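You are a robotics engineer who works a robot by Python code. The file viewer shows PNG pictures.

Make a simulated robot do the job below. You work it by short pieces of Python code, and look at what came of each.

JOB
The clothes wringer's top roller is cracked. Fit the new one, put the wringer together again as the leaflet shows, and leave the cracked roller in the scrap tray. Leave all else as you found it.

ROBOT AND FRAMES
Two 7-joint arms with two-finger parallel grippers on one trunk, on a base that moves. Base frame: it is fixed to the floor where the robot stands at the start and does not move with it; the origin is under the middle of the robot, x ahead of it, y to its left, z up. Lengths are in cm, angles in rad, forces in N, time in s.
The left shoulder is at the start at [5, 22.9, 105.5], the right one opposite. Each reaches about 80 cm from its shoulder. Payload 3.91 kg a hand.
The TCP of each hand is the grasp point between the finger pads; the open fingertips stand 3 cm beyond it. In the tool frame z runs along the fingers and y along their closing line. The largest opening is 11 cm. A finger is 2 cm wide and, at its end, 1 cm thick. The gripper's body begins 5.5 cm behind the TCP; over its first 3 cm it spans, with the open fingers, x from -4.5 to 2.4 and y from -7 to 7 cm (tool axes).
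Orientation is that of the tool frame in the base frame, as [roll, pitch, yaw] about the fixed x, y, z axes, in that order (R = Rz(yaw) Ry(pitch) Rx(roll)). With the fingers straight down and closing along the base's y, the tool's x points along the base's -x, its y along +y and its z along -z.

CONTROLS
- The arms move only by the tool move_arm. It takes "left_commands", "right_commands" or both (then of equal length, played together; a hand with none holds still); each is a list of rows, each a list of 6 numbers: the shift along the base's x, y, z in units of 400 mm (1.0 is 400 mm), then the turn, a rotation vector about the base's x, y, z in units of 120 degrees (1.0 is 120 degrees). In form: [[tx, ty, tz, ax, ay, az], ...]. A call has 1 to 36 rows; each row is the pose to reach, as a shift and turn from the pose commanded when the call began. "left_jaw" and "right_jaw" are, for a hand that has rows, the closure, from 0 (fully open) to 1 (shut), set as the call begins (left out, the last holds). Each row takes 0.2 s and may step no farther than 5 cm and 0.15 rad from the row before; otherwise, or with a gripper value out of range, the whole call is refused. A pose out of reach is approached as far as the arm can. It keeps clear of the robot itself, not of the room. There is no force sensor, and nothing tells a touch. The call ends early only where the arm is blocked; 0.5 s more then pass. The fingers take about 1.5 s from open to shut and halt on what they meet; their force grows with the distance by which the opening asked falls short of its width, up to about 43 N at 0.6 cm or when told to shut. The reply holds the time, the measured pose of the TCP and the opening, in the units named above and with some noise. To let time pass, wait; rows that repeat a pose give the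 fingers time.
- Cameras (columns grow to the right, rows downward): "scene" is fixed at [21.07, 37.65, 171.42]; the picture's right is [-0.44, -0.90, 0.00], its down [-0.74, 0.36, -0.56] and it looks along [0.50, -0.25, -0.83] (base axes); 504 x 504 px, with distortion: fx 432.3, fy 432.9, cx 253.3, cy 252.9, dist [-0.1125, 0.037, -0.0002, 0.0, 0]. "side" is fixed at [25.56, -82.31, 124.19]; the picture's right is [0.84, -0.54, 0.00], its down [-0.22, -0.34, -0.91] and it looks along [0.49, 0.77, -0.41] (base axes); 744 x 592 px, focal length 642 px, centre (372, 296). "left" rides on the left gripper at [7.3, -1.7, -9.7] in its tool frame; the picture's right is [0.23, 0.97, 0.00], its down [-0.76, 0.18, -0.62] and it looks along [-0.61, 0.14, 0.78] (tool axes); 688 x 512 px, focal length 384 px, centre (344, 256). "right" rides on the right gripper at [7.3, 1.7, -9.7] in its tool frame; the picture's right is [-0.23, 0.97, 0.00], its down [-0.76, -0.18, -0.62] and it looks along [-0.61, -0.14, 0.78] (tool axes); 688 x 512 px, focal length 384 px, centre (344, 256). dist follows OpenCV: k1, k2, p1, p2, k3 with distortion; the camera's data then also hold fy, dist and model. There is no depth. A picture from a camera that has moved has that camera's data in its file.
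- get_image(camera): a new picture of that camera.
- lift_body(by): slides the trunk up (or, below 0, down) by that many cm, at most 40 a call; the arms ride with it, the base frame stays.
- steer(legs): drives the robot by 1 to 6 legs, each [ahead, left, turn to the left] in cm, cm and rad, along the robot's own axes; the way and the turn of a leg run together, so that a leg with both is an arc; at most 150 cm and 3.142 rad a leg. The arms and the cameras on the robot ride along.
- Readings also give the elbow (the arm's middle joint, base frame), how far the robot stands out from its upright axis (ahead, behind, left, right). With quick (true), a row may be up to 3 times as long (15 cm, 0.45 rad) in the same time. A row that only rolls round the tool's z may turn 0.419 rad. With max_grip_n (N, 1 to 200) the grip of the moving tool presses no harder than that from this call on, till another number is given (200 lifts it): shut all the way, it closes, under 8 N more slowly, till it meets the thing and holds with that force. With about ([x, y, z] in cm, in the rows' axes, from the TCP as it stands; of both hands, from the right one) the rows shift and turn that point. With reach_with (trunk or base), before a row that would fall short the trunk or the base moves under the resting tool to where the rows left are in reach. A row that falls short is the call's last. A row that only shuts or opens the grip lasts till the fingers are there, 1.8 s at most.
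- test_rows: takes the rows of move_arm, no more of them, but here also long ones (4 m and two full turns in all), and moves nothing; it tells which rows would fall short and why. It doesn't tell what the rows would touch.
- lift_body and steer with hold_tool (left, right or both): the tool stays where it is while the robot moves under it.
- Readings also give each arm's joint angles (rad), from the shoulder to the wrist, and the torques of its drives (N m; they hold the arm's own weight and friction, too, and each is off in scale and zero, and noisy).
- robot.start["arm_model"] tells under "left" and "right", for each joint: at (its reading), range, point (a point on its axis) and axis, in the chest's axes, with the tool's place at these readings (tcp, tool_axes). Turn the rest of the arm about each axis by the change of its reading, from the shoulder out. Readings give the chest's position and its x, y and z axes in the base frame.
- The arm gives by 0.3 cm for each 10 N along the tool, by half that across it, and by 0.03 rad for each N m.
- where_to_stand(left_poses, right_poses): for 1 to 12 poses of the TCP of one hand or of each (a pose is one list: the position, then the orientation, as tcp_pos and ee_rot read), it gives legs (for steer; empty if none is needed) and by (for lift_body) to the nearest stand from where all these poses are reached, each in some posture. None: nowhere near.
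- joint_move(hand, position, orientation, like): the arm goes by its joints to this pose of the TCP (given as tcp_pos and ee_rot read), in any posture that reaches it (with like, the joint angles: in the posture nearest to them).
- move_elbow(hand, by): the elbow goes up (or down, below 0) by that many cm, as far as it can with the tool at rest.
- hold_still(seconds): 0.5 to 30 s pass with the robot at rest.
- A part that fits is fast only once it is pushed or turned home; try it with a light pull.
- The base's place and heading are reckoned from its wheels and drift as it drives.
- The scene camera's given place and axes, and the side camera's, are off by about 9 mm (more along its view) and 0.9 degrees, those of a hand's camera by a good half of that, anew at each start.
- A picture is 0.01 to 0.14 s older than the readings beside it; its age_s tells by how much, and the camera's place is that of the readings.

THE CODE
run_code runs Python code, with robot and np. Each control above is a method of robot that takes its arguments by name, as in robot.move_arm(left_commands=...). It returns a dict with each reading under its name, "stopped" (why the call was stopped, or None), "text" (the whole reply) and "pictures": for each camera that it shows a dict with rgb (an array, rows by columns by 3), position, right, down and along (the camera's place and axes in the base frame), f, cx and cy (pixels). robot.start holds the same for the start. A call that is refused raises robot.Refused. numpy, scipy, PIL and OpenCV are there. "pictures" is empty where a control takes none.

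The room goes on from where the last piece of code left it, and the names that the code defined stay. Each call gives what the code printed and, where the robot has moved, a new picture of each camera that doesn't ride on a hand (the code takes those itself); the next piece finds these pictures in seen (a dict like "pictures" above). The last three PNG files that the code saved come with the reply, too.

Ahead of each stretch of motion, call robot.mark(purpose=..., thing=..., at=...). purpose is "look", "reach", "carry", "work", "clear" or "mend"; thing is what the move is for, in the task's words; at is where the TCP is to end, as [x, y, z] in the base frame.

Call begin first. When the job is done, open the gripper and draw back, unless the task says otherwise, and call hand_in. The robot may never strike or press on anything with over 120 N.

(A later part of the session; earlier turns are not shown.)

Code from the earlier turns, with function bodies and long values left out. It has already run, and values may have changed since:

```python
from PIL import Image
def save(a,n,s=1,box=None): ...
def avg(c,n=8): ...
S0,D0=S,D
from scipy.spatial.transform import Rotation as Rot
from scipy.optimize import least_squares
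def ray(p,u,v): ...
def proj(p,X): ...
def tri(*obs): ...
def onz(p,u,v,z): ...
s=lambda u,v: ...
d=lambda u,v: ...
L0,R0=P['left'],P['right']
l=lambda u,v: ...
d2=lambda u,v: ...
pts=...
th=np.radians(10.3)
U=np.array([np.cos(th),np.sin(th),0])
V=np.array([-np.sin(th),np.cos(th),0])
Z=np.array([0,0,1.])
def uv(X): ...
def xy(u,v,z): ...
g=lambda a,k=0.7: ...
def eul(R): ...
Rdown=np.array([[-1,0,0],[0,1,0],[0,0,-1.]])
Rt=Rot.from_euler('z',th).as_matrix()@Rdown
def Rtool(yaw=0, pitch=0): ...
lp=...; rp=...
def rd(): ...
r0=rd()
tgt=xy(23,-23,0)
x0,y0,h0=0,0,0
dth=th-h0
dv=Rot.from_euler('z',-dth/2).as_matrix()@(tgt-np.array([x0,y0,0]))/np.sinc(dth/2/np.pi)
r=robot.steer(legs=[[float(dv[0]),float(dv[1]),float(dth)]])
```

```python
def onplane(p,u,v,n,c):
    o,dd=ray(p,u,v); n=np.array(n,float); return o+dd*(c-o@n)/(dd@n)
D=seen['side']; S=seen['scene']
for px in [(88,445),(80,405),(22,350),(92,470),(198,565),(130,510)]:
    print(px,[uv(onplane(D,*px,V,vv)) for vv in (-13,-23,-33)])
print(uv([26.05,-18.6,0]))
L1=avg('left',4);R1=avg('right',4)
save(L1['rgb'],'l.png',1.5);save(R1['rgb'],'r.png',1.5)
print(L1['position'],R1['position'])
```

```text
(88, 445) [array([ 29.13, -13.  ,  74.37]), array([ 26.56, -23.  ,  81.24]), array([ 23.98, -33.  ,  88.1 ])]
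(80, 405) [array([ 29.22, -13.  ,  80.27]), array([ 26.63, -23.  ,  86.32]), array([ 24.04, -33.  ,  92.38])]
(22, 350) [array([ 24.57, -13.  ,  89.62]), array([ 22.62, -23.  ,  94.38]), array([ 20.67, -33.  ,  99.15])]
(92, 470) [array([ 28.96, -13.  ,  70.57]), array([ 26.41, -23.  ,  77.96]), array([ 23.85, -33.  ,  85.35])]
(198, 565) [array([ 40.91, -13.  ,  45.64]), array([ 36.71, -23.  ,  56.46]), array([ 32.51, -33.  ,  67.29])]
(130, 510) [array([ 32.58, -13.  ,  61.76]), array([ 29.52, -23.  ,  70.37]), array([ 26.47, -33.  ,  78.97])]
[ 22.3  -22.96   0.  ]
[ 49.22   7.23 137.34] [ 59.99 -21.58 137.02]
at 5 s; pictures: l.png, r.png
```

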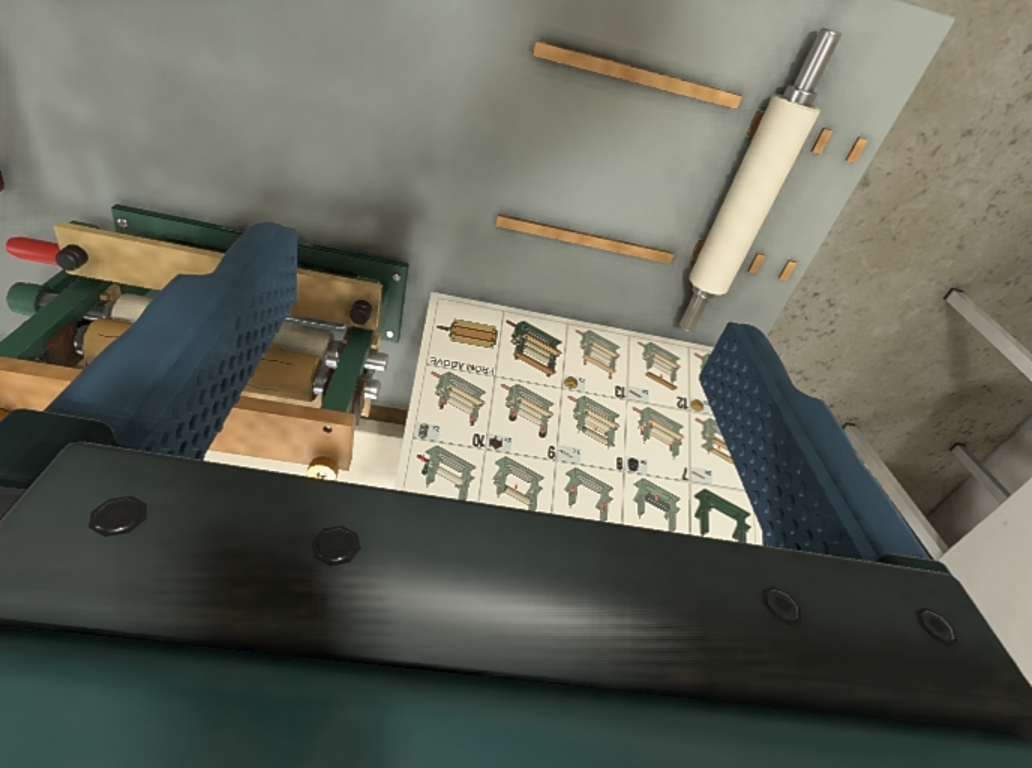

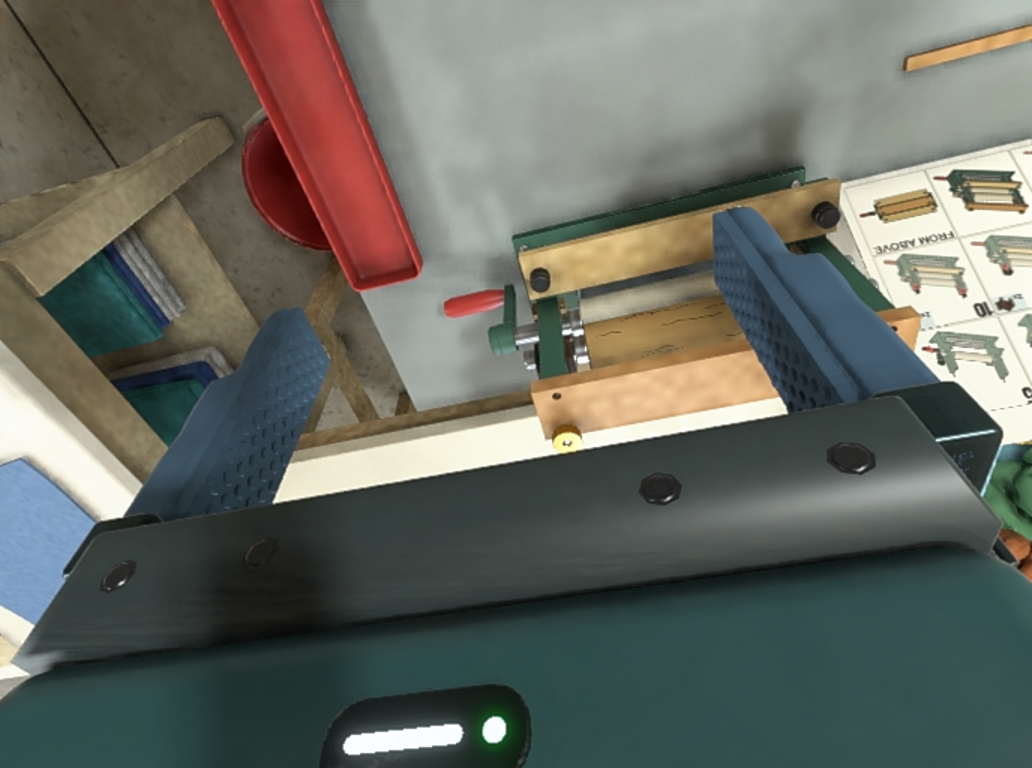

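```python
AM=robot.start['arm_model']
def fk(h,q,allp=False):
    m=AM[h]; R=np.eye(3); t=np.zeros(3); ps=[]
    for i in range(7):
        a=np.array(m['axis'][i],float); a/=np.linalg.norm(a); p=np.array(m['point'][i],float)
        ps.append(R@p+t)
        Ri=Rot.from_rotvec(a*(q[i]-m['at'][i])).as_matrix()
        t=R@(p-Ri@p)+t; R=R@Ri
    T=np.array(m['tool_axes']).T
    if allp: return R@np.array(m['tcp'])+t,R@T,ps
    return R@np.array(m['tcp'])+t,R@T
def ik(h,pos,R,q0,w=0.02):
    lo,hi=np.array(AM[h]['range']).T
    def f(q):
        p,Rq=fk(h,q); return np.r_[p-pos,20*Rot.from_matrix(Rq@R.T).as_rotvec(),w*(q-q0)]
    s=least_squares(f,np.clip(q0,lo+1e-3,hi-1e-3),bounds=(lo,hi))
    return s.x,np.linalg.norm(s.fun[:6])
def chest(u0=32.5,v0=-23,z=119.5): return xy(u0,v0,z),Rot.from_euler('z',th).as_matrix()
def chain(h,q,poses,C=None):
    cp,cR=C or chest()
    p0,R0_=fk(h,q); out=[]
    for P_,R_ in poses:
        p1=cR.T@(P_-cp); R1_=cR.T@R_
        rv=Rot.from_matrix(R1_@R0_.T).as_rotvec()
        n=int(max(np.linalg.norm(p1-p0)/5,np.linalg.norm(rv)/0.2))+1
        for i in range(1,n+1):
            q,e=ik(h,p0+(p1-p0)*i/n,Rot.from_rotvec(rv*i/n).as_matrix()@R0_,q,0.1)
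        print(h,uv(P_),q,'err %.2f'%e,'elbow',uv(cR@fk(h,q,True)[2][3]+cp)); p0,R0_=p1,R1_
    return q
qL=np.array(r['left_joint angles']);qR=np.array(r['right_joint angles'])
chain('left',qL,[(xy(79,19,103),Rtool(0,22)),(xy(90,-10,108),Rtool()),(xy(90,-10,102),Rtool()),(xy(88,-10,94),Rtool()),(xy(68,-10,77),Rtool()),(xy(66,27,78),Rtool())])
chain('right',qR,[(xy(90,-36,108),Rtool()),(xy(90,-36,102),Rtool()),(xy(88,-36,94),Rtool()),(xy(68,-36,77),Rtool()),(xy(88,-23,92),Rtool(90)),(xy(65,-54,80),Rtool())])
print(robot.get_image(camera='left')['taken'])
```

```text
left [ 79.  19. 103.] [-0.53  1.89  0.37  1.87  1.6  -0.97  0.5 ] err 0.00 elbow [ 44.44  29.06 127.67]
left [ 90. -10. 108.] [-1.15  2.57  1.17  1.47  1.92 -1.27  0.81] err 5.39 elbow [ 62.49  15.24 129.78]
left [ 90. -10. 102.] [-1.15  2.57  1.02  1.54  1.93 -1.09  0.81] err 6.17 elbow [ 62.53  15.36 129.49]
left [ 88. -10.  94.] [-1.15  2.57  0.83  1.66  1.9  -0.85  0.87] err 7.38 elbow [ 62.54  15.55 129.16]
left [ 68. -10.  77.] [-1.15  2.57  0.41  2.15  1.3  -0.43  1.52] err 10.85 elbow [ 62.4   16.11 128.57]
left [66. 27. 78.] [-1.15  2.12  0.    1.61  2.05 -0.4   0.08] err 0.09 elbow [ 53.22  26.26 124.3 ]
right [ 90. -36. 108.] [ 1.7   0.36 -1.55  1.11 -1.49  1.69 -2.39] err 0.00 elbow [ 66.95 -54.96 123.37]
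right [ 90. -36. 102.] [ 1.61  0.38 -1.58  1.14 -1.54  1.59 -2.37] err 0.00 elbow [ 67.05 -55.41 120.51]
right [ 88. -36.  94.] [ 1.48  0.42 -1.64  1.25 -1.62  1.45 -2.31] err 0.00 elbow [ 66.5  -56.68 116.76]
right [ 68. -36.  77.] [ 1.15  0.63 -1.86  1.86 -2.09  1.18 -1.76] err 0.00 elbow [ 61.18 -62.58 108.28]
right [ 88. -23.  92.] [ 1.89  0.   -2.37  1.51 -1.57  0.74 -3.  ] err 8.89 elbow [ 67.4  -44.61 127.79]
right [ 65. -54.  80.] [ 1.5   1.15 -2.24  2.04 -1.99  0.94 -2.1 ] err 0.00 elbow [ 51.36 -73.61 117.26]
at 5 s; pictures: none, as the robot has not moved
```

```python
robot.mark(purpose="reach",thing="clothes wringer",at=list(xy(67,0,127.6)))
r=robot.steer(legs=[[10.0,0.0,0.008]]); print(r['text'])
C=(np.array(r['chest position']),np.array(r['chest axes']).T)
print(uv(C[0]))
def sols(h,P_,R_,n=40,seed=0):
    rng=np.random.default_rng(seed); lo,hi=np.array(AM[h]['range']).T; out=[]
    for i in range(n):
        q,e=ik(h,C[1].T@(P_-C[0]),C[1].T@R_,rng.uniform(lo,hi),0.001)
        if e<0.05: out.append(q)
    return out
for q in sorted(sols('left',xy(90,-10,104),Rtool()),key=lambda q:q[0]):
    print(q,uv(C[1]@fk('left',q,True)[2][3]+C[0]))
```

```text
time: 9.3
left_tcp_pos: [63.18, 11.68, 127.62]
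left_ee_rot: [3.141, 0.001, -2.963]
left_width: 11.02
left_joint angles: [-0.236, 2.412, 0.778, 1.838, 2.461, -1.658, 0.752]
left_joint torques: [10.15, 3.07, 3.61, -4.68, 0.02, 0.07, -0.01]
left_elbow: [37.64, 26.84, 142.56]
right_tcp_pos: [74.75, -20.52, 127.31]
right_ee_rot: [3.141, -0.001, -2.963]
right_width: 11.01
right_joint angles: [2.044, 0.478, -1.321, 1.567, -1.11, 2.009, -1.894]
right_joint torques: [10.42, -0.12, 6.0, -2.79, -0.11, -0.1, -0.01]
right_elbow: [69.31, -46.73, 132.75]
trunk travel left (down, up): [-41.4, 8.9]
robot x, y, heading: [33.42, -17.36, 0.184]
stands out: [44.8, 29.5, 50.0, 42.2]
chest position: [33.25, -17.25, 119.55]
chest axes: [[0.9841, 0.1775, 0.0], [-0.1775, 0.9841, 0.0], [0.0, 0.0, 1.0]]
stopped in leg 1: the robot was blocked (the scanner: something stands in the base's way); the commanded pose is now the measured one
[ 29.63 -22.92 119.55]
[ 1.26  0.09 -0.63  0.93  0.7  -2.01  0.48] [ 64.67   1.62 111.71]
[ 1.26  0.09 -0.63  0.93  0.7  -2.01  0.48] [ 64.67   1.62 111.71]
[ 1.3   0.14 -0.75  0.93  0.83 -1.97  0.52] [ 64.82   2.78 112.67]
[ 1.32  0.16 -0.82  0.93  0.91 -1.94  0.55] [ 64.9    3.42 113.32]
[ 1.35  0.18 -0.9   0.93  0.99 -1.91  0.57] [ 64.97   4.05 114.07]
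[ 1.36  0.19 -0.93  0.93  1.02 -1.9   0.58] [ 64.98   4.24 114.32]
[ 1.37  0.2  -0.96  0.93  1.05 -1.88  0.59] [ 65.01   4.49 114.68]
[ 1.5   0.26 -1.27  0.93 -1.8   1.75 -2.5 ] [ 65.08   6.08 118.02]
[ 1.6   0.28 -1.5   0.93  1.55 -1.65  0.65] [ 65.     6.54 120.66]
[ 1.66  0.28 -1.63  0.93 -1.48  1.59 -2.49] [ 64.91   6.55 122.17]
[ 1.69  0.28 -1.7   0.93  1.72 -1.56  0.65] [ 64.85   6.47 122.95]
[ 1.71  0.27 -1.75  0.93 -1.38  1.54 -2.5 ] [ 64.8    6.39 123.49]
[ 1.74  0.27 -1.82  0.93 -1.32  1.51 -2.51] [ 64.72   6.23 124.26]
at 9 s; pictures: scene, side
```

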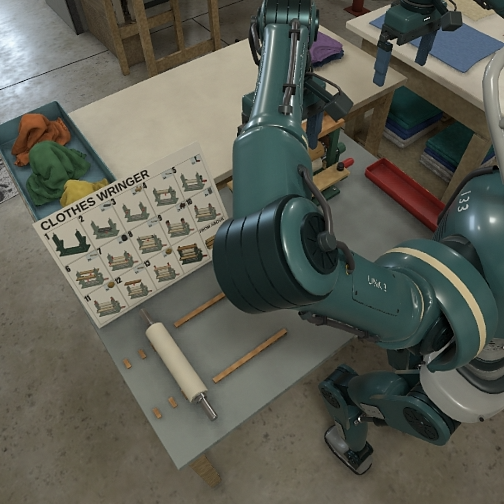

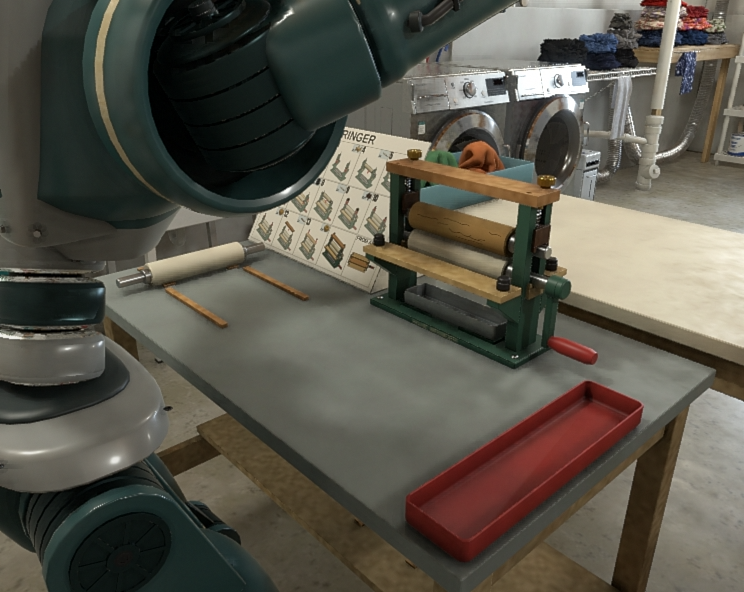

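```python
qL=np.array(r['left_joint angles']);qR=np.array(r['right_joint angles'])
ST=r
look=(xy(77,15,106),Rtool(-8,24))
for seed in ([1.3,0.8,-1.3,1.5,1.7,-1.0,0.6],[1.0,1.0,-0.9,1.6,1.3,-1.0,0.6]):
    ql,e=ik('left',C[1].T@(look[0]-C[0]),C[1].T@look[1],np.array(seed),0.05); print(ql,e)
    for a in np.linspace(0,1,9):
        p,R_,ps=fk('left',qL+(ql-qL)*a,True)
        print('  ',uv(C[1]@p+C[0]),'z-axis',uv(C[1]@R_[:,2]),'elbow',uv(C[1]@ps[3]+C[0]))
def rows_for(p0,R0_,poses):
    return [[*((p-p0)/40).tolist(),*(Rot.from_matrix(R_@R0_.T).as_rotvec()/np.radians(120)).tolist()] for p,R_ in poses]
pL=np.array(r['left_tcp_pos']);RL=Rot.from_euler('xyz',r['left_ee_rot']).as_matrix()
print(robot.test_rows(left_commands=rows_for(pL,RL,[look,(xy(85,0,110),Rtool()),(xy(90,-10,108),Rtool()),(xy(90,-10,102),Rtool())]))['text'])
```

```text
[ 1.42  1.36 -1.27  1.91  1.42 -1.34  0.42] 9.491554801008335e-05
   [ 64.26   0.17 127.74] z-axis [ 0.  0. -1.] elbow [ 41.7   19.58 142.6 ]
   [ 65.17   8.34 127.88] z-axis [ 0.13 -0.01 -0.99] elbow [ 37.04  22.84 140.45]
   [ 65.07  15.52 126.28] z-axis [ 0.22 -0.02 -0.98] elbow [ 33.54  25.65 137.01]
   [ 65.    20.79 122.96] z-axis [ 0.28 -0.04 -0.96] elbow [ 31.53  27.93 132.74]
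   [ 65.75  23.66 118.55] z-axis [ 0.32 -0.07 -0.95] elbow [ 31.22  29.6  128.24]
   [ 67.62  24.04 113.96] z-axis [ 0.34 -0.1  -0.94] elbow [ 32.55  30.63 124.11]
   [ 70.44  22.27 110.05] z-axis [ 0.35 -0.11 -0.93] elbow [ 35.27  31.01 120.91]
   [ 73.73  18.98 107.35] z-axis [ 0.37 -0.1  -0.92] elbow [ 38.94  30.74 119.08]
   [ 77.  15. 106.] z-axis [ 0.4  -0.06 -0.91] elbow [ 43.03  29.89 118.85]
[ 1.09  1.32 -0.89  1.91  1.37 -1.42  0.4 ] 6.463289671472377e-05
   [ 64.26   0.17 127.74] z-axis [ 0.  0. -1.] elbow [ 41.7   19.58 142.6 ]
   [ 65.36   7.67 127.67] z-axis [ 0.12 -0.01 -0.99] elbow [ 37.85  22.89 140.28]
   [ 65.62  14.32 126.12] z-axis [ 0.2  -0.01 -0.98] elbow [ 34.93  25.72 136.93]
   [ 65.8   19.4  123.12] z-axis [ 0.26 -0.03 -0.97] elbow [ 33.21  28.01 132.87]
   [ 66.53  22.48 119.12] z-axis [ 0.3  -0.04 -0.95] elbow [ 32.85  29.67 128.5 ]
   [ 68.14  23.38 114.79] z-axis [ 0.32 -0.06 -0.95] elbow [ 33.87  30.67 124.27]
   [ 70.63  22.2  110.83] z-axis [ 0.34 -0.07 -0.94] elbow [ 36.15  30.99 120.62]
   [ 73.71  19.25 107.81] z-axis [ 0.36 -0.07 -0.93] elbow [ 39.45  30.63 117.9 ]
   [ 77.  15. 106.] z-axis [ 0.4  -0.06 -0.91] elbow [ 43.43  29.61 116.38]
left hand would fall short: row 3, 4 (row 3: joint 1, 2 at its end (1 is at the shoulder); short by 10.6 cm and 0.0 rad; another posture of the arm reaches the last pose; with reach_with the robot looks for a place from which the rows are in reach)
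at 9 s; pictures: scene, side
```

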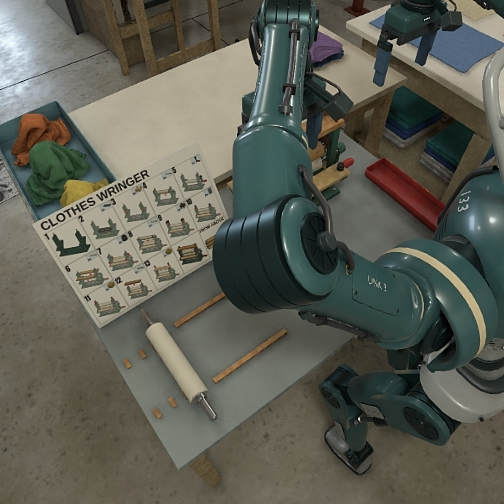

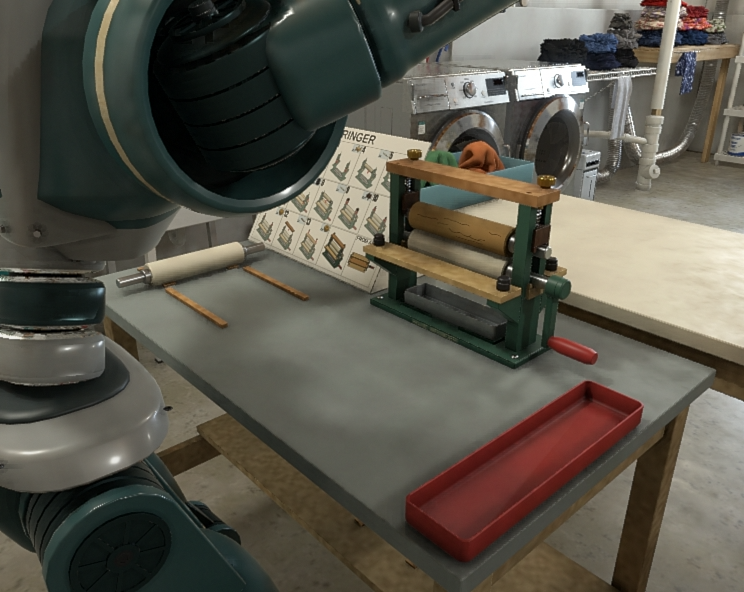

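```python
CAM={'left':dict(p=np.array([7.3,-1.7,-9.7])),'right':dict(p=np.array([7.3,1.7,-9.7]))}
# nominal camera axes in the tool frame, from the start readings
for h,Pp in (('left',L0),('right',R0)):
    Rt_=Rot.from_euler('xyz',robot.start[h+'_ee_rot']).as_matrix()
    M=np.array([Pp['right'],Pp['down'],Pp['along']]).T
    CAM[h]['R']=Rt_.T@M; print(h,np.round(Rt_.T@(Pp['position']-np.array(robot.start[h+'_tcp_pos'])),3),np.round(CAM[h]['R'].T,4).tolist())
def vcam(h,P_,R_):
    M=R_@CAM[h]['R']; return dict(position=P_+R_@CAM[h]['p'],right=M[:,0],down=M[:,1],along=M[:,2],f=383.9,cx=344,cy=256)
def lf(col,s): return xy(84.5+s*0.53,37.5-col*8.2,75+s*0.847)
for pose in [(xy(77,15,106),Rtool(-8,24)),(xy(80,14,101),Rtool(-12,22)),(xy(78,14,99),Rtool(-12,30)),(xy(78,15,97),Rtool(-14,36))]:
    c=vcam('left',*pose)
    print([proj(c,lf(a,b)).round().tolist() for a,b in [(0,0.5),(5,0.5),(0,9.3),(5,9.3),(2,18),(5,18)]])
```

```text
left [ 7.53 -1.77 -9.71] [[0.2286, 0.9735, 0.0004], [-0.762, 0.1792, -0.6223], [-0.606, 0.1419, 0.7827]]
right [ 7.35  1.62 -9.83] [[-0.227, 0.9739, 0.0016], [-0.7605, -0.1762, -0.6249], [-0.6083, -0.1431, 0.7807]]
[[623.0, 20.0], [157.0, -41.0], [607.0, 121.0], [149.0, 64.0], [414.0, 196.0], [141.0, 164.0]]
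[[692.0, 11.0], [147.0, -17.0], [679.0, 131.0], [141.0, 98.0], [447.0, 232.0], [135.0, 209.0]]
[[727.0, 8.0], [145.0, -31.0], [695.0, 141.0], [145.0, 95.0], [449.0, 238.0], [145.0, 208.0]]
[[777.0, -19.0], [126.0, -47.0], [724.0, 137.0], [134.0, 90.0], [448.0, 239.0], [141.0, 206.0]]
at 9 s; pictures: none, as the robot has not moved
```

```python
for pose in [(xy(78,10,106),Rtool(-10,8)),(xy(78,8,104),Rtool(-5,10)),(xy(76,8,102),Rtool(0,12)),(xy(75,8,100),Rtool(0,16)),(xy(76,10,102),Rtool(-5,14))]:
    c=vcam('left',*pose)
    print([proj(c,lf(a,b)).round().tolist() for a,b in [(0,0.5),(5,0.5),(0,9.3),(5,9.3),(2,18),(5,18)]])
```

```text
[[622.0, 98.0], [214.0, 70.0], [630.0, 180.0], [203.0, 152.0], [462.0, 258.0], [190.0, 241.0]]
[[636.0, 123.0], [223.0, 56.0], [638.0, 206.0], [207.0, 145.0], [470.0, 275.0], [189.0, 240.0]]
[[613.0, 161.0], [211.0, 63.0], [607.0, 243.0], [189.0, 156.0], [445.0, 303.0], [167.0, 254.0]]
[[624.0, 164.0], [206.0, 62.0], [613.0, 250.0], [185.0, 161.0], [445.0, 311.0], [164.0, 263.0]]
[[626.0, 130.0], [198.0, 60.0], [622.0, 218.0], [182.0, 154.0], [446.0, 288.0], [166.0, 253.0]]
at 9 s; pictures: none, as the robot has not moved
```

```python
look=(xy(77,10,103.5),Rtool(-6,12))
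ql,e=ik('left',C[1].T@(look[0]-C[0]),C[1].T@look[1],np.array([1.3,0.8,-1.3,1.5,1.7,-1.0,0.6]),0.05); print(ql,e)
robot.mark(purpose="look",thing="leaflet",at=look[0].tolist())
r=robot.joint_move(hand='left',position=look[0].tolist(),orientation=eul(look[1]),like=ql.tolist()); print(r['text']); ST=r
L2=avg('left',8)
a=L2['rgb'][::-1,::-1].copy()
save(a,'l.png',1.5)
save(a,'l2.png',3.2,(40,200,520,470))
```

```text
[ 1.47  1.17 -1.37  1.85  1.45 -1.51  0.58] 9.151852415884918e-05
time: 13.3
left_tcp_pos: [73.95, 23.62, 103.54]
left_ee_rot: [-3.141, 0.212, -3.068]
left_width: 11.02
left_joint angles: [1.384, 1.159, -1.276, 1.855, 1.417, -1.531, 0.572]
left_joint torques: [14.78, 1.32, 5.57, 0.42, -0.03, 0.24, 0.01]
left_elbow: [42.97, 35.88, 117.81]
right_tcp_pos: [74.72, -20.53, 127.26]
right_ee_rot: [-3.14, -0.001, -2.963]
right_width: 11.01
right_joint angles: [2.032, 0.485, -1.325, 1.587, -1.115, 1.998, -1.888]
right_joint torques: [10.82, 0.34, 6.39, -2.97, -0.17, 0.0, 0.02]
right_elbow: [69.3, -47.19, 133.27]
trunk travel left (down, up): [-41.4, 8.9]
robot x, y, heading: [33.42, -17.36, 0.184]
stands out: [50.6, 29.5, 57.2, 42.4]
chest position: [33.23, -17.31, 120.11]
chest axes: [[0.9841, 0.1775, 0.0002], [-0.1775, 0.9841, 0.0002], [-0.0002, -0.0002, 1.0]]
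at 13 s; pictures: scene, side, l.png, l2.png
```

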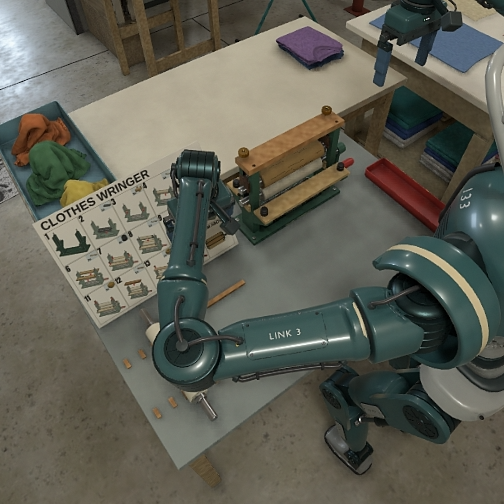

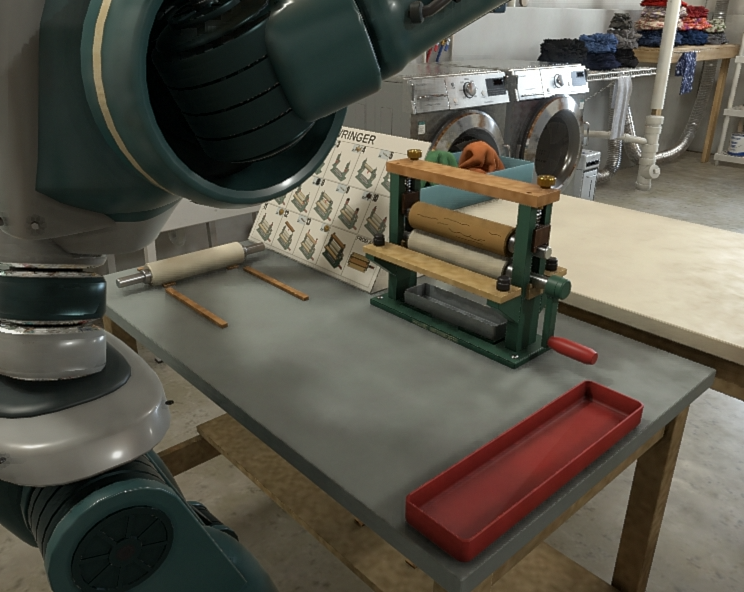

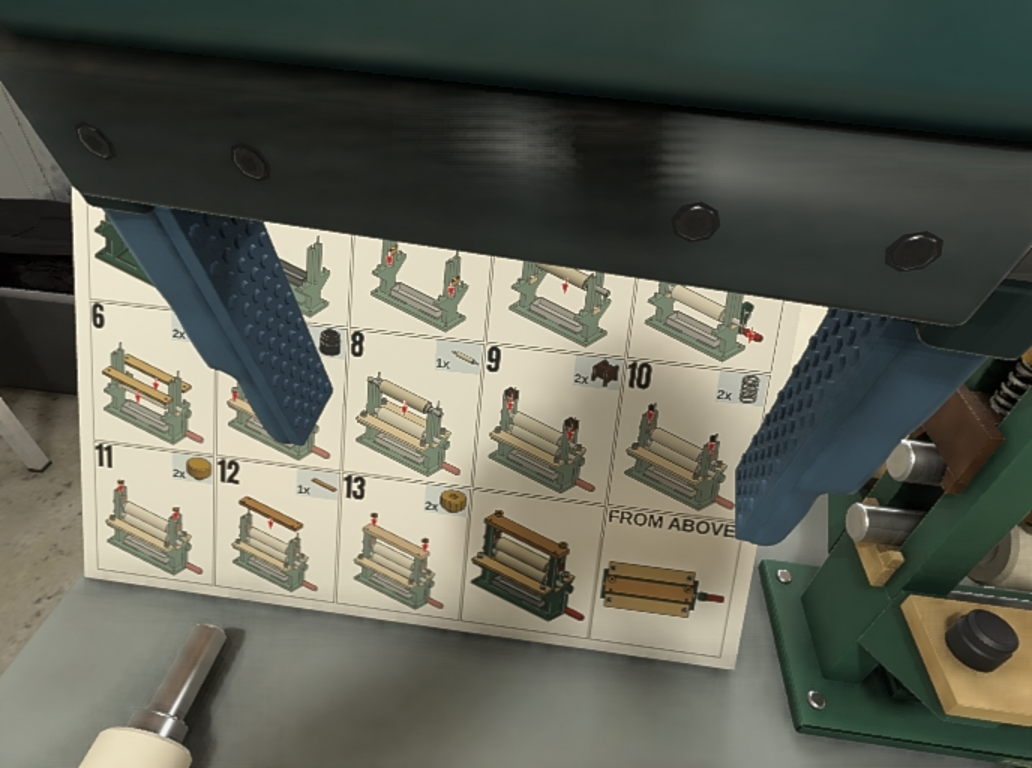

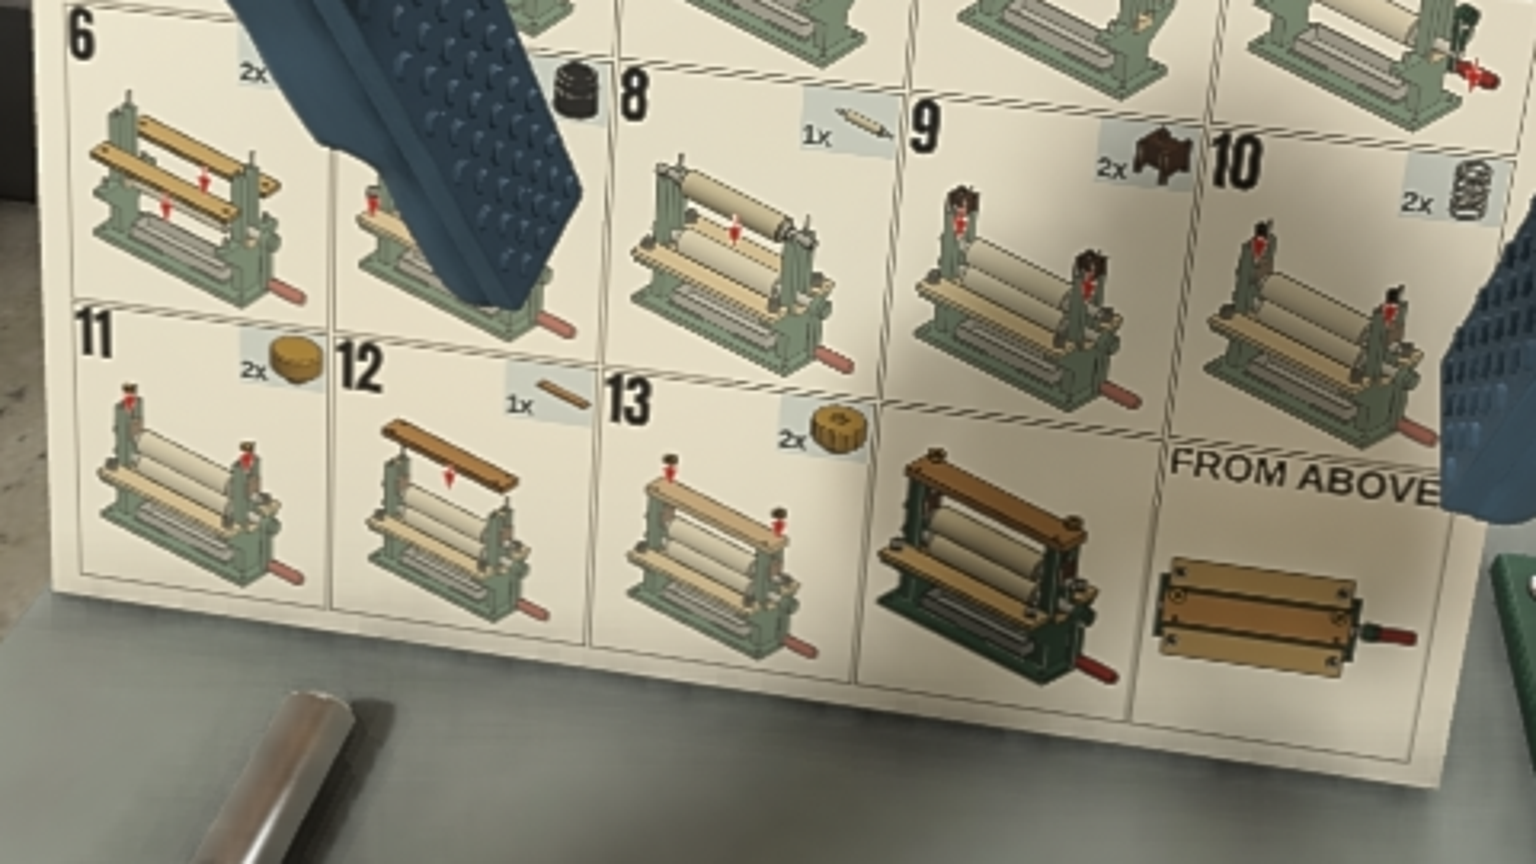

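```python
L2=avg('left',16)
a=L2['rgb'][::-1,::-1].copy()
def up(a,box,s):
    im=Image.fromarray(a).crop(box); return im.resize((int(im.width*s),int(im.height*s)),Image.LANCZOS)
up(g(a,0.8),(225,215,520,345),5).save('l.png')
up(g(a,0.8),(55,290,400,420),4.5).save('l2.png')
up(g(a,0.6),(490,200,688,512),3.6).save('l3.png')
```

```text
at 13 s; pictures: l.png, l2.png, l3.png
```

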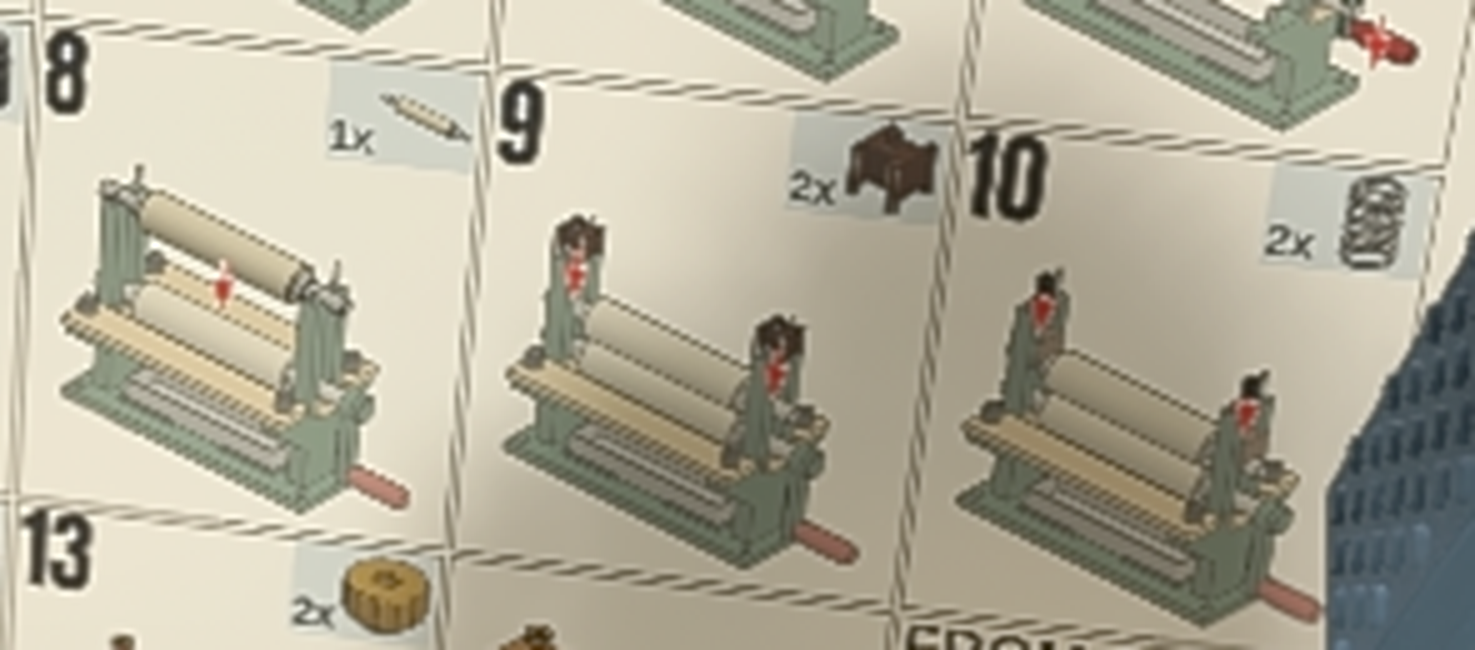

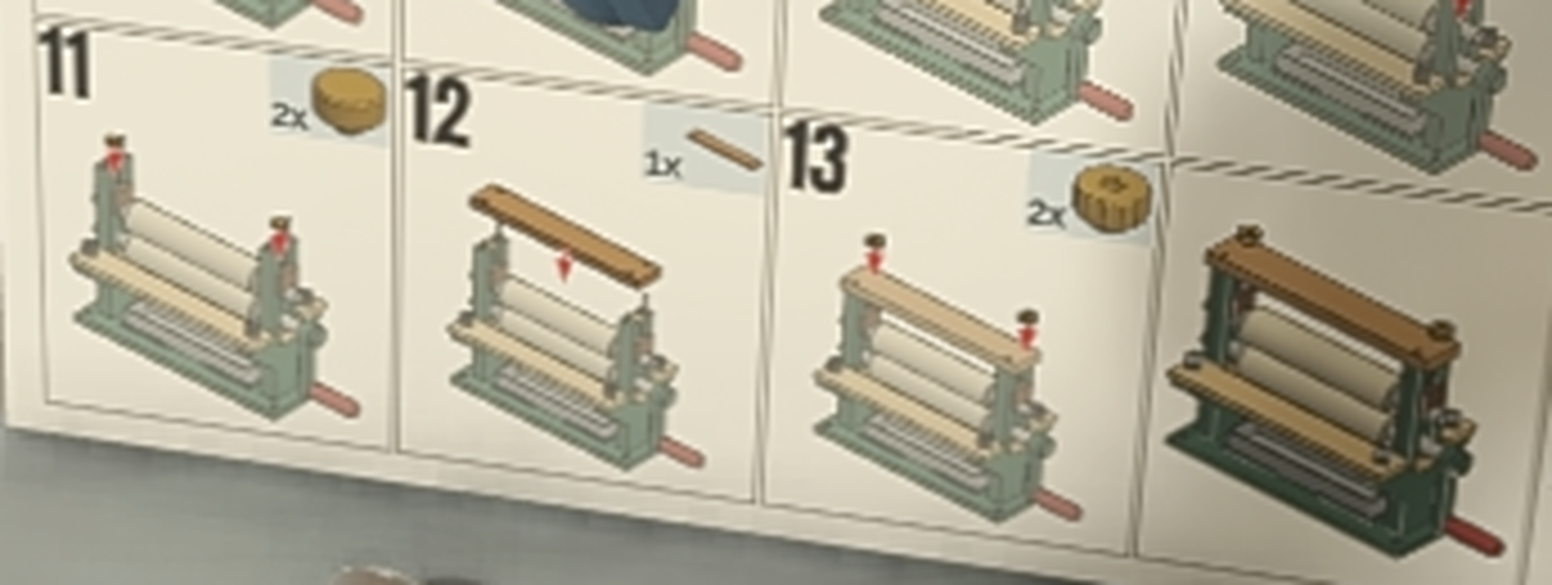

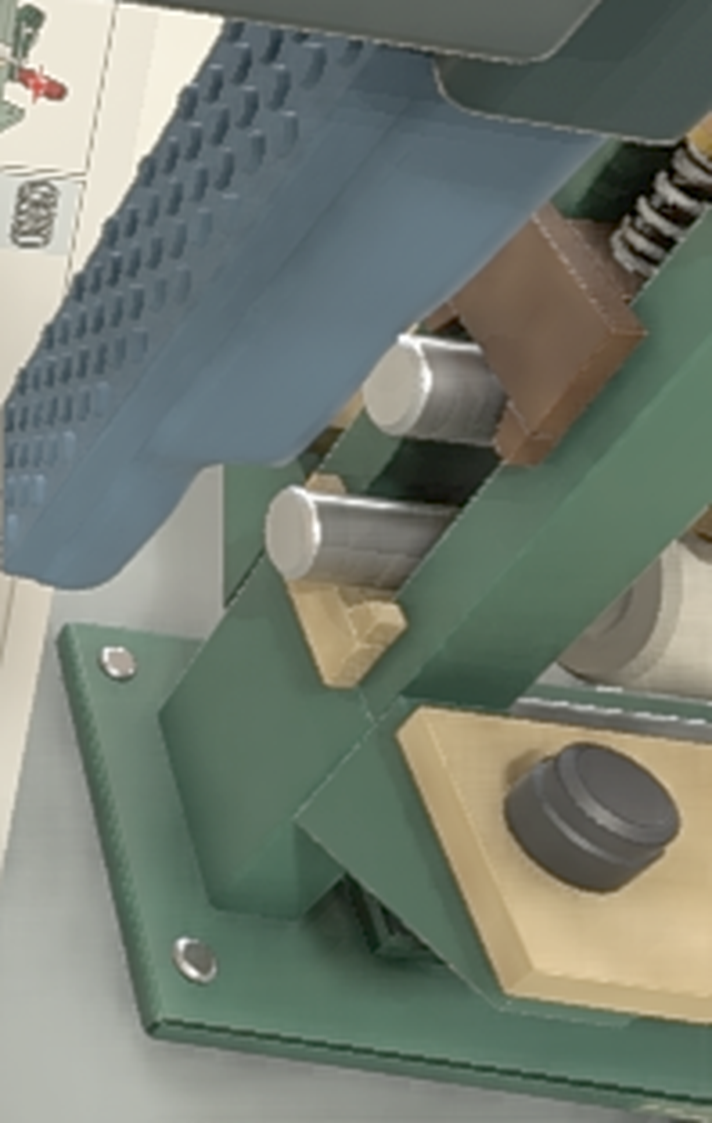

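```python
def avg(c,n=8):
    ps=[robot.get_image(camera=c)["pictures"][c] for i in range(n)]
    p=dict(ps[-1]); p['rgb']=np.mean([q['rgb'].astype(float) for q in ps],0).round().astype(np.uint8)
    for k in ('position','right','down','along'):
        arr=np.array([q[k] for q in ps]); p[k]=arr.mean(0); p[k+'_sd']=arr.std(0)
    p['name']=c
    return p
R2=avg('right',12); L2=avg('left',12)
with np.printoptions(precision=4):
    for p in (R2,L2): print({k:v for k,v in p.items() if k!='rgb'})
save(R2['rgb'],'r.png',1.5)
up(g(R2['rgb'],0.8),(300,60,640,260),4).save('r2.png')
```

```text
{'position': array([ 67.3 , -20.08, 137.03]), 'right': array([ 0.05  ,  0.9987, -0.0032]), 'down': array([ 0.7808, -0.0371,  0.6237]), 'along': array([ 0.6228, -0.0337, -0.7817]), 'f': 383.9, 'cx': 344.0, 'cy': 256.0, 'age_s': 0.029, 'position_sd': array([0., 0., 0.]), 'right_sd': array([0., 0., 0.]), 'down_sd': array([0., 0., 0.]), 'along_sd': array([0., 0., 0.]), 'name': 'right'}
{'position': array([ 64.79,  21.12, 111.39]), 'right': array([-0.2937,  0.9547, -0.0472]), 'down': array([0.5973, 0.2219, 0.7707]), 'along': array([ 0.7463,  0.1981, -0.6354]), 'f': 383.9, 'cx': 344.0, 'cy': 256.0, 'age_s': 0.025, 'position_sd': array([0., 0., 0.]), 'right_sd': array([0., 0., 0.]), 'down_sd': array([0., 0., 0.]), 'along_sd': array([0., 0., 0.]), 'name': 'left'}
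at 13 s; pictures: r.png, r2.png
```

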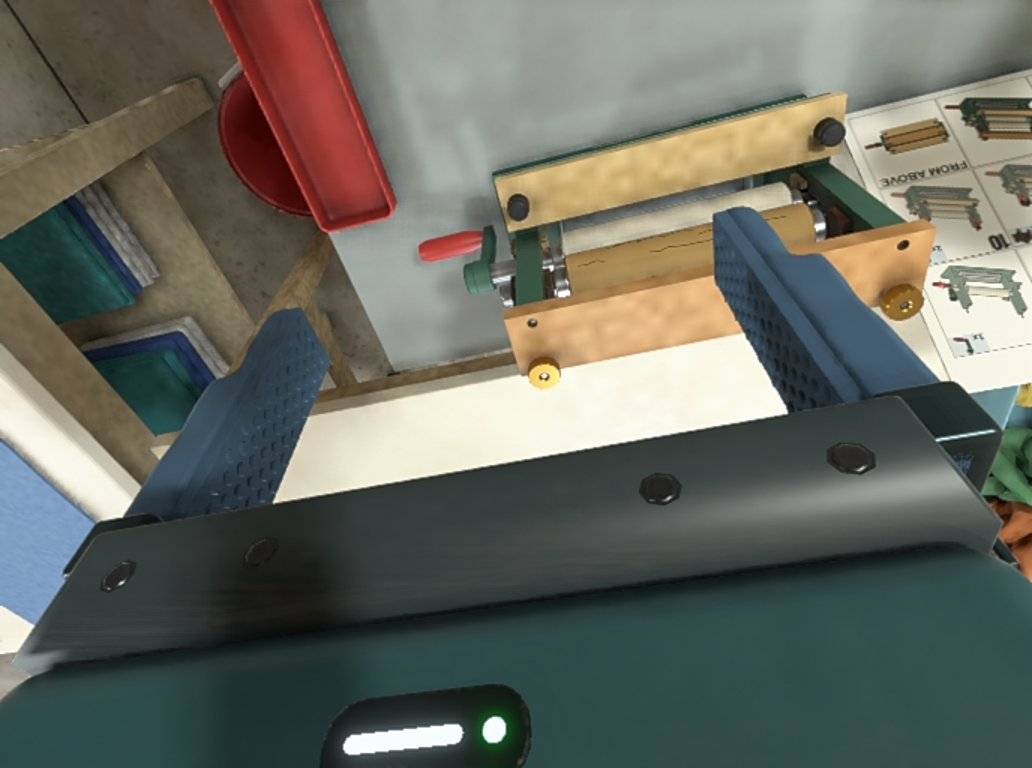

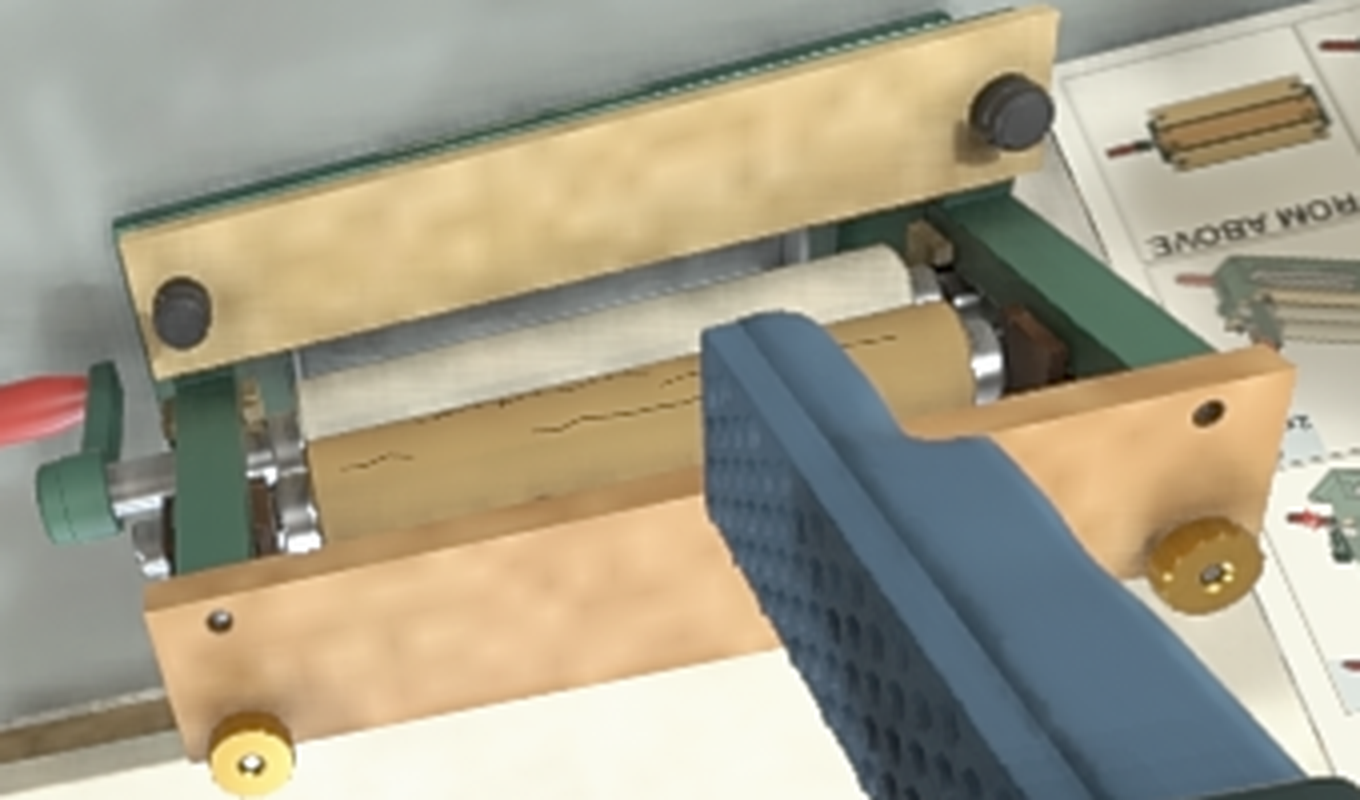

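```python
def meas(h,r=None):
    r=r or ST
    return np.array(r[h+'_tcp_pos'],float),Rot.from_euler('xyz',r[h+'_ee_rot']).as_matrix()
CMD={'left':(look[0].copy(),look[1].copy()),'right':(np.array([74.735,-20.525,127.285]),Rot.from_euler('xyz',[np.pi,0,-2.963]).as_matrix())}
KR=33.0
def dense(h,wps,start=None):
    # wps: (pos,R,speed cm/row,corner radius)
    p0,R0_=start or CMD[h]
    Ps=[p0]+[np.array(w[0],float) for w in wps]; Rs=[R0_]+[w[1] for w in wps]
    def at(i,a):
        rv=Rot.from_matrix(Rs[i+1]@Rs[i].T).as_rotvec()
        return Ps[i]+(Ps[i+1]-Ps[i])*a,Rot.from_rotvec(rv*a).as_matrix()@Rs[i]
    def ln(A,B): return max(np.linalg.norm(A[0]-B[0]),KR*Rot.from_matrix(A[1]@B[1].T).magnitude())
    def mix(A,B,a): return A[0]+(B[0]-A[0])*a,Rot.from_rotvec(Rot.from_matrix(B[1]@A[1].T).as_rotvec()*a).as_matrix()@A[1]
    Ls=[max(ln((Ps[i],Rs[i]),(Ps[i+1],Rs[i+1])),1e-6) for i in range(len(wps))]
    Lp=[max(np.linalg.norm(Ps[i+1]-Ps[i]),1e-6) for i in range(len(wps))]
    out=[(Ps[0],Rs[0],wps[0][2])]; a0=0
    for i,w in enumerate(wps):
        rad=w[3] if len(w)>3 and i<len(wps)-1 else 0
        a1=1-min(rad/Lp[i],0.5) if rad else 1
        n=max(2,int(Ls[i]*(a1-a0)/0.2))
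        for a in np.linspace(a0,a1,n+1)[1:]: out.append((*at(i,a),w[2]))
        a0=0
        if rad:
            a0=min(rad/Lp[i+1],0.5); A,B,Cc=at(i,a1),at(i,1),at(i+1,a0)
            n=max(4,int((ln(A,B)+ln(B,Cc))/0.2))
            for a in np.linspace(0,1,n+1)[1:]: out.append((*mix(mix(A,B,a),mix(B,Cc,a),a),w[2]+(wps[i+1][2]-w[2])*a))
    ds=np.array([max(ln(out[i],out[i+1]),1e-7) for i in range(len(out)-1)])
    return out,ds,mix
def timed(h,wps,acc=1.3,start=None):
    out,ds,mix=dense(h,wps,start)
    v=np.array([o[2] for o in out],float); v[0]=v[-1]=0.08
    for i in range(len(ds)): v[i+1]=min(v[i+1],np.sqrt(v[i]**2+2*acc*ds[i]))
    for i in range(len(ds))[::-1]: v[i]=min(v[i],np.sqrt(v[i+1]**2+2*acc*ds[i]))
    t=np.r_[0,np.cumsum(2*ds/(v[1:]+v[:-1]))]
    def sample(N):
        res=[]
        for k in range(1,N+1):
            tt=t[-1]*k/N; i=min(np.searchsorted(t,tt)-1,len(ds)-1)
            res.append(mix(out[i],out[i+1],min(1,(tt-t[i])/(t[i+1]-t[i]))))
        return res
    return t[-1],sample
LOG=[]
def jaw(w): return float(np.clip(1-w/11.0,0,1))
def report(r):
    for h in ('left','right'):
        p,R_=meas(h,r); e=p-CMD[h][0]
        print(h,'uvz',uv(p),'err',uv(e),'rot err deg',np.degrees(uv(Rot.from_matrix(R_@CMD[h][1].T).as_rotvec())),'w',r[h+'_width'],'q',r[h+'_joint angles'],'tq',r[h+'_joint torques'])
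    print('t',r['time'],'chest',r['chest position'],'stopped',r['stopped'])
def go(left=None,right=None,lw=None,rw=None,grip=None,acc=1.3,test=False,minrows=1,quiet=False):
    global ST
    W={h:w for h,w in (('left',left),('right',right)) if w}
    T={h:timed(h,w,acc) for h,w in W.items()}
    N=max(int(np.ceil(max(t for t,_ in T.values()))),minrows)
    PS={h:T[h][1](N) for h in W}
    if test:
        print(N,'rows',robot.test_rows(**{h+'_commands':rows_for(*CMD[h],PS[h][::max(1,-(-N//35))]+PS[h][-1:]) for h in W})['text']); return
    for k in range(0,N,36):
        kw={h+'_commands':rows_for(*CMD[h],PS[h][k:k+36]) for h in W}
        if k==0:
            if lw is not None: kw['left_jaw']=jaw(lw)
            if rw is not None: kw['right_jaw']=jaw(rw)
            if grip is not None: kw['max_grip_n']=grip
        r=robot.move_arm(**kw); ST=r
        for h in W: CMD[h]=PS[h][k:k+36][-1]
        LOG.append((r,dict(CMD)))
        if r['stopped'] or 'short' in r['text']:
            print('!!!',r['text']); break
    if not quiet: print(N,'rows'); report(r)
    return r
def fingers(lw=None,rw=None,grip=None,n=1):
    global ST
    kw={}
    if lw is not None: kw.update(left_commands=[[0]*6]*n,left_jaw=jaw(lw))
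    if rw is not None: kw.update(right_commands=[[0]*6]*n,right_jaw=jaw(rw))
    if grip is not None: kw['max_grip_n']=grip
    r=robot.move_arm(**kw); ST=r; LOG.append((r,dict(CMD))); report(r); return r
rr=lambda u,v:(R2,300+u/4,60+v/4)
print('nutR',uv(onz(*rr(252,763),102.2)),'nutL',uv(onz(*rr(1213,573),102.2)),'holeR',uv(onz(*rr(219,621),100.6)),'holeL',uv(onz(*rr(1208,412),100.6)))
```

```text
nutR [ 89.4  -35.93 102.2 ] nutL [ 88.9  -10.27 102.2 ] holeR [ 85.49 -36.02 100.6 ] holeL [ 85.04 -10.26 100.6 ]
at 13 s; pictures: none, as the robot has not moved
```

```python
R00=Rtool()
wl=[(xy(82,2,110),Rtool(-3,5),4,6),(xy(89.2,-10.2,110),R00,4)]
wr=[(xy(89.4,-36,110),R00,4)]
go(wl,wr,test=True)
robot.mark(purpose="reach",thing="brass nuts on the top bar",at=xy(89.2,-10.2,104).tolist())
go(wl,wr,lw=4.5,rw=4.5)
VW={}
def snap(tag,hs=('left','right'),n=6):
    for h in hs:
        p=avg(h,n); p['cmd']=(CMD[h][0].copy(),CMD[h][1].copy()); p['meas']=meas(h); p['w']=ST[h+'_width']; p['q']=ST[h+'_joint angles']; VW[tag+h[0].upper()]=p
snap('a')
save(VW['aL']['rgb'],'l.png',1.5);save(VW['aR']['rgb'],'r.png',1.5)
```

```text
10 rows every row is in reach
10 rows
left uvz [ 89.24 -10.23 110.03] err [ 0.04 -0.03  0.03] rot err deg [0.15 0.   0.05] w 4.54 q [1.609, 0.264, -1.302, 0.942, 1.431, -1.819, 0.668] tq [23.39, 0.51, 4.3, 1.0, -0.05, 0.15, 0.04]
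right uvz [ 89.42 -35.92 110.3 ] err [0.02 0.08 0.3 ] rot err deg [-0.15  0.23  0.05] w 4.53 q [1.789, 0.269, -1.698, 0.916, -1.361, 1.649, -2.501] tq [15.37, 1.11, 5.49, -1.64, -0.24, -0.15, 0.01]
t 15.7 chest [33.22, -17.3, 120.26] stopped None
at 16 s; pictures: scene, side, l.png, r.png
```

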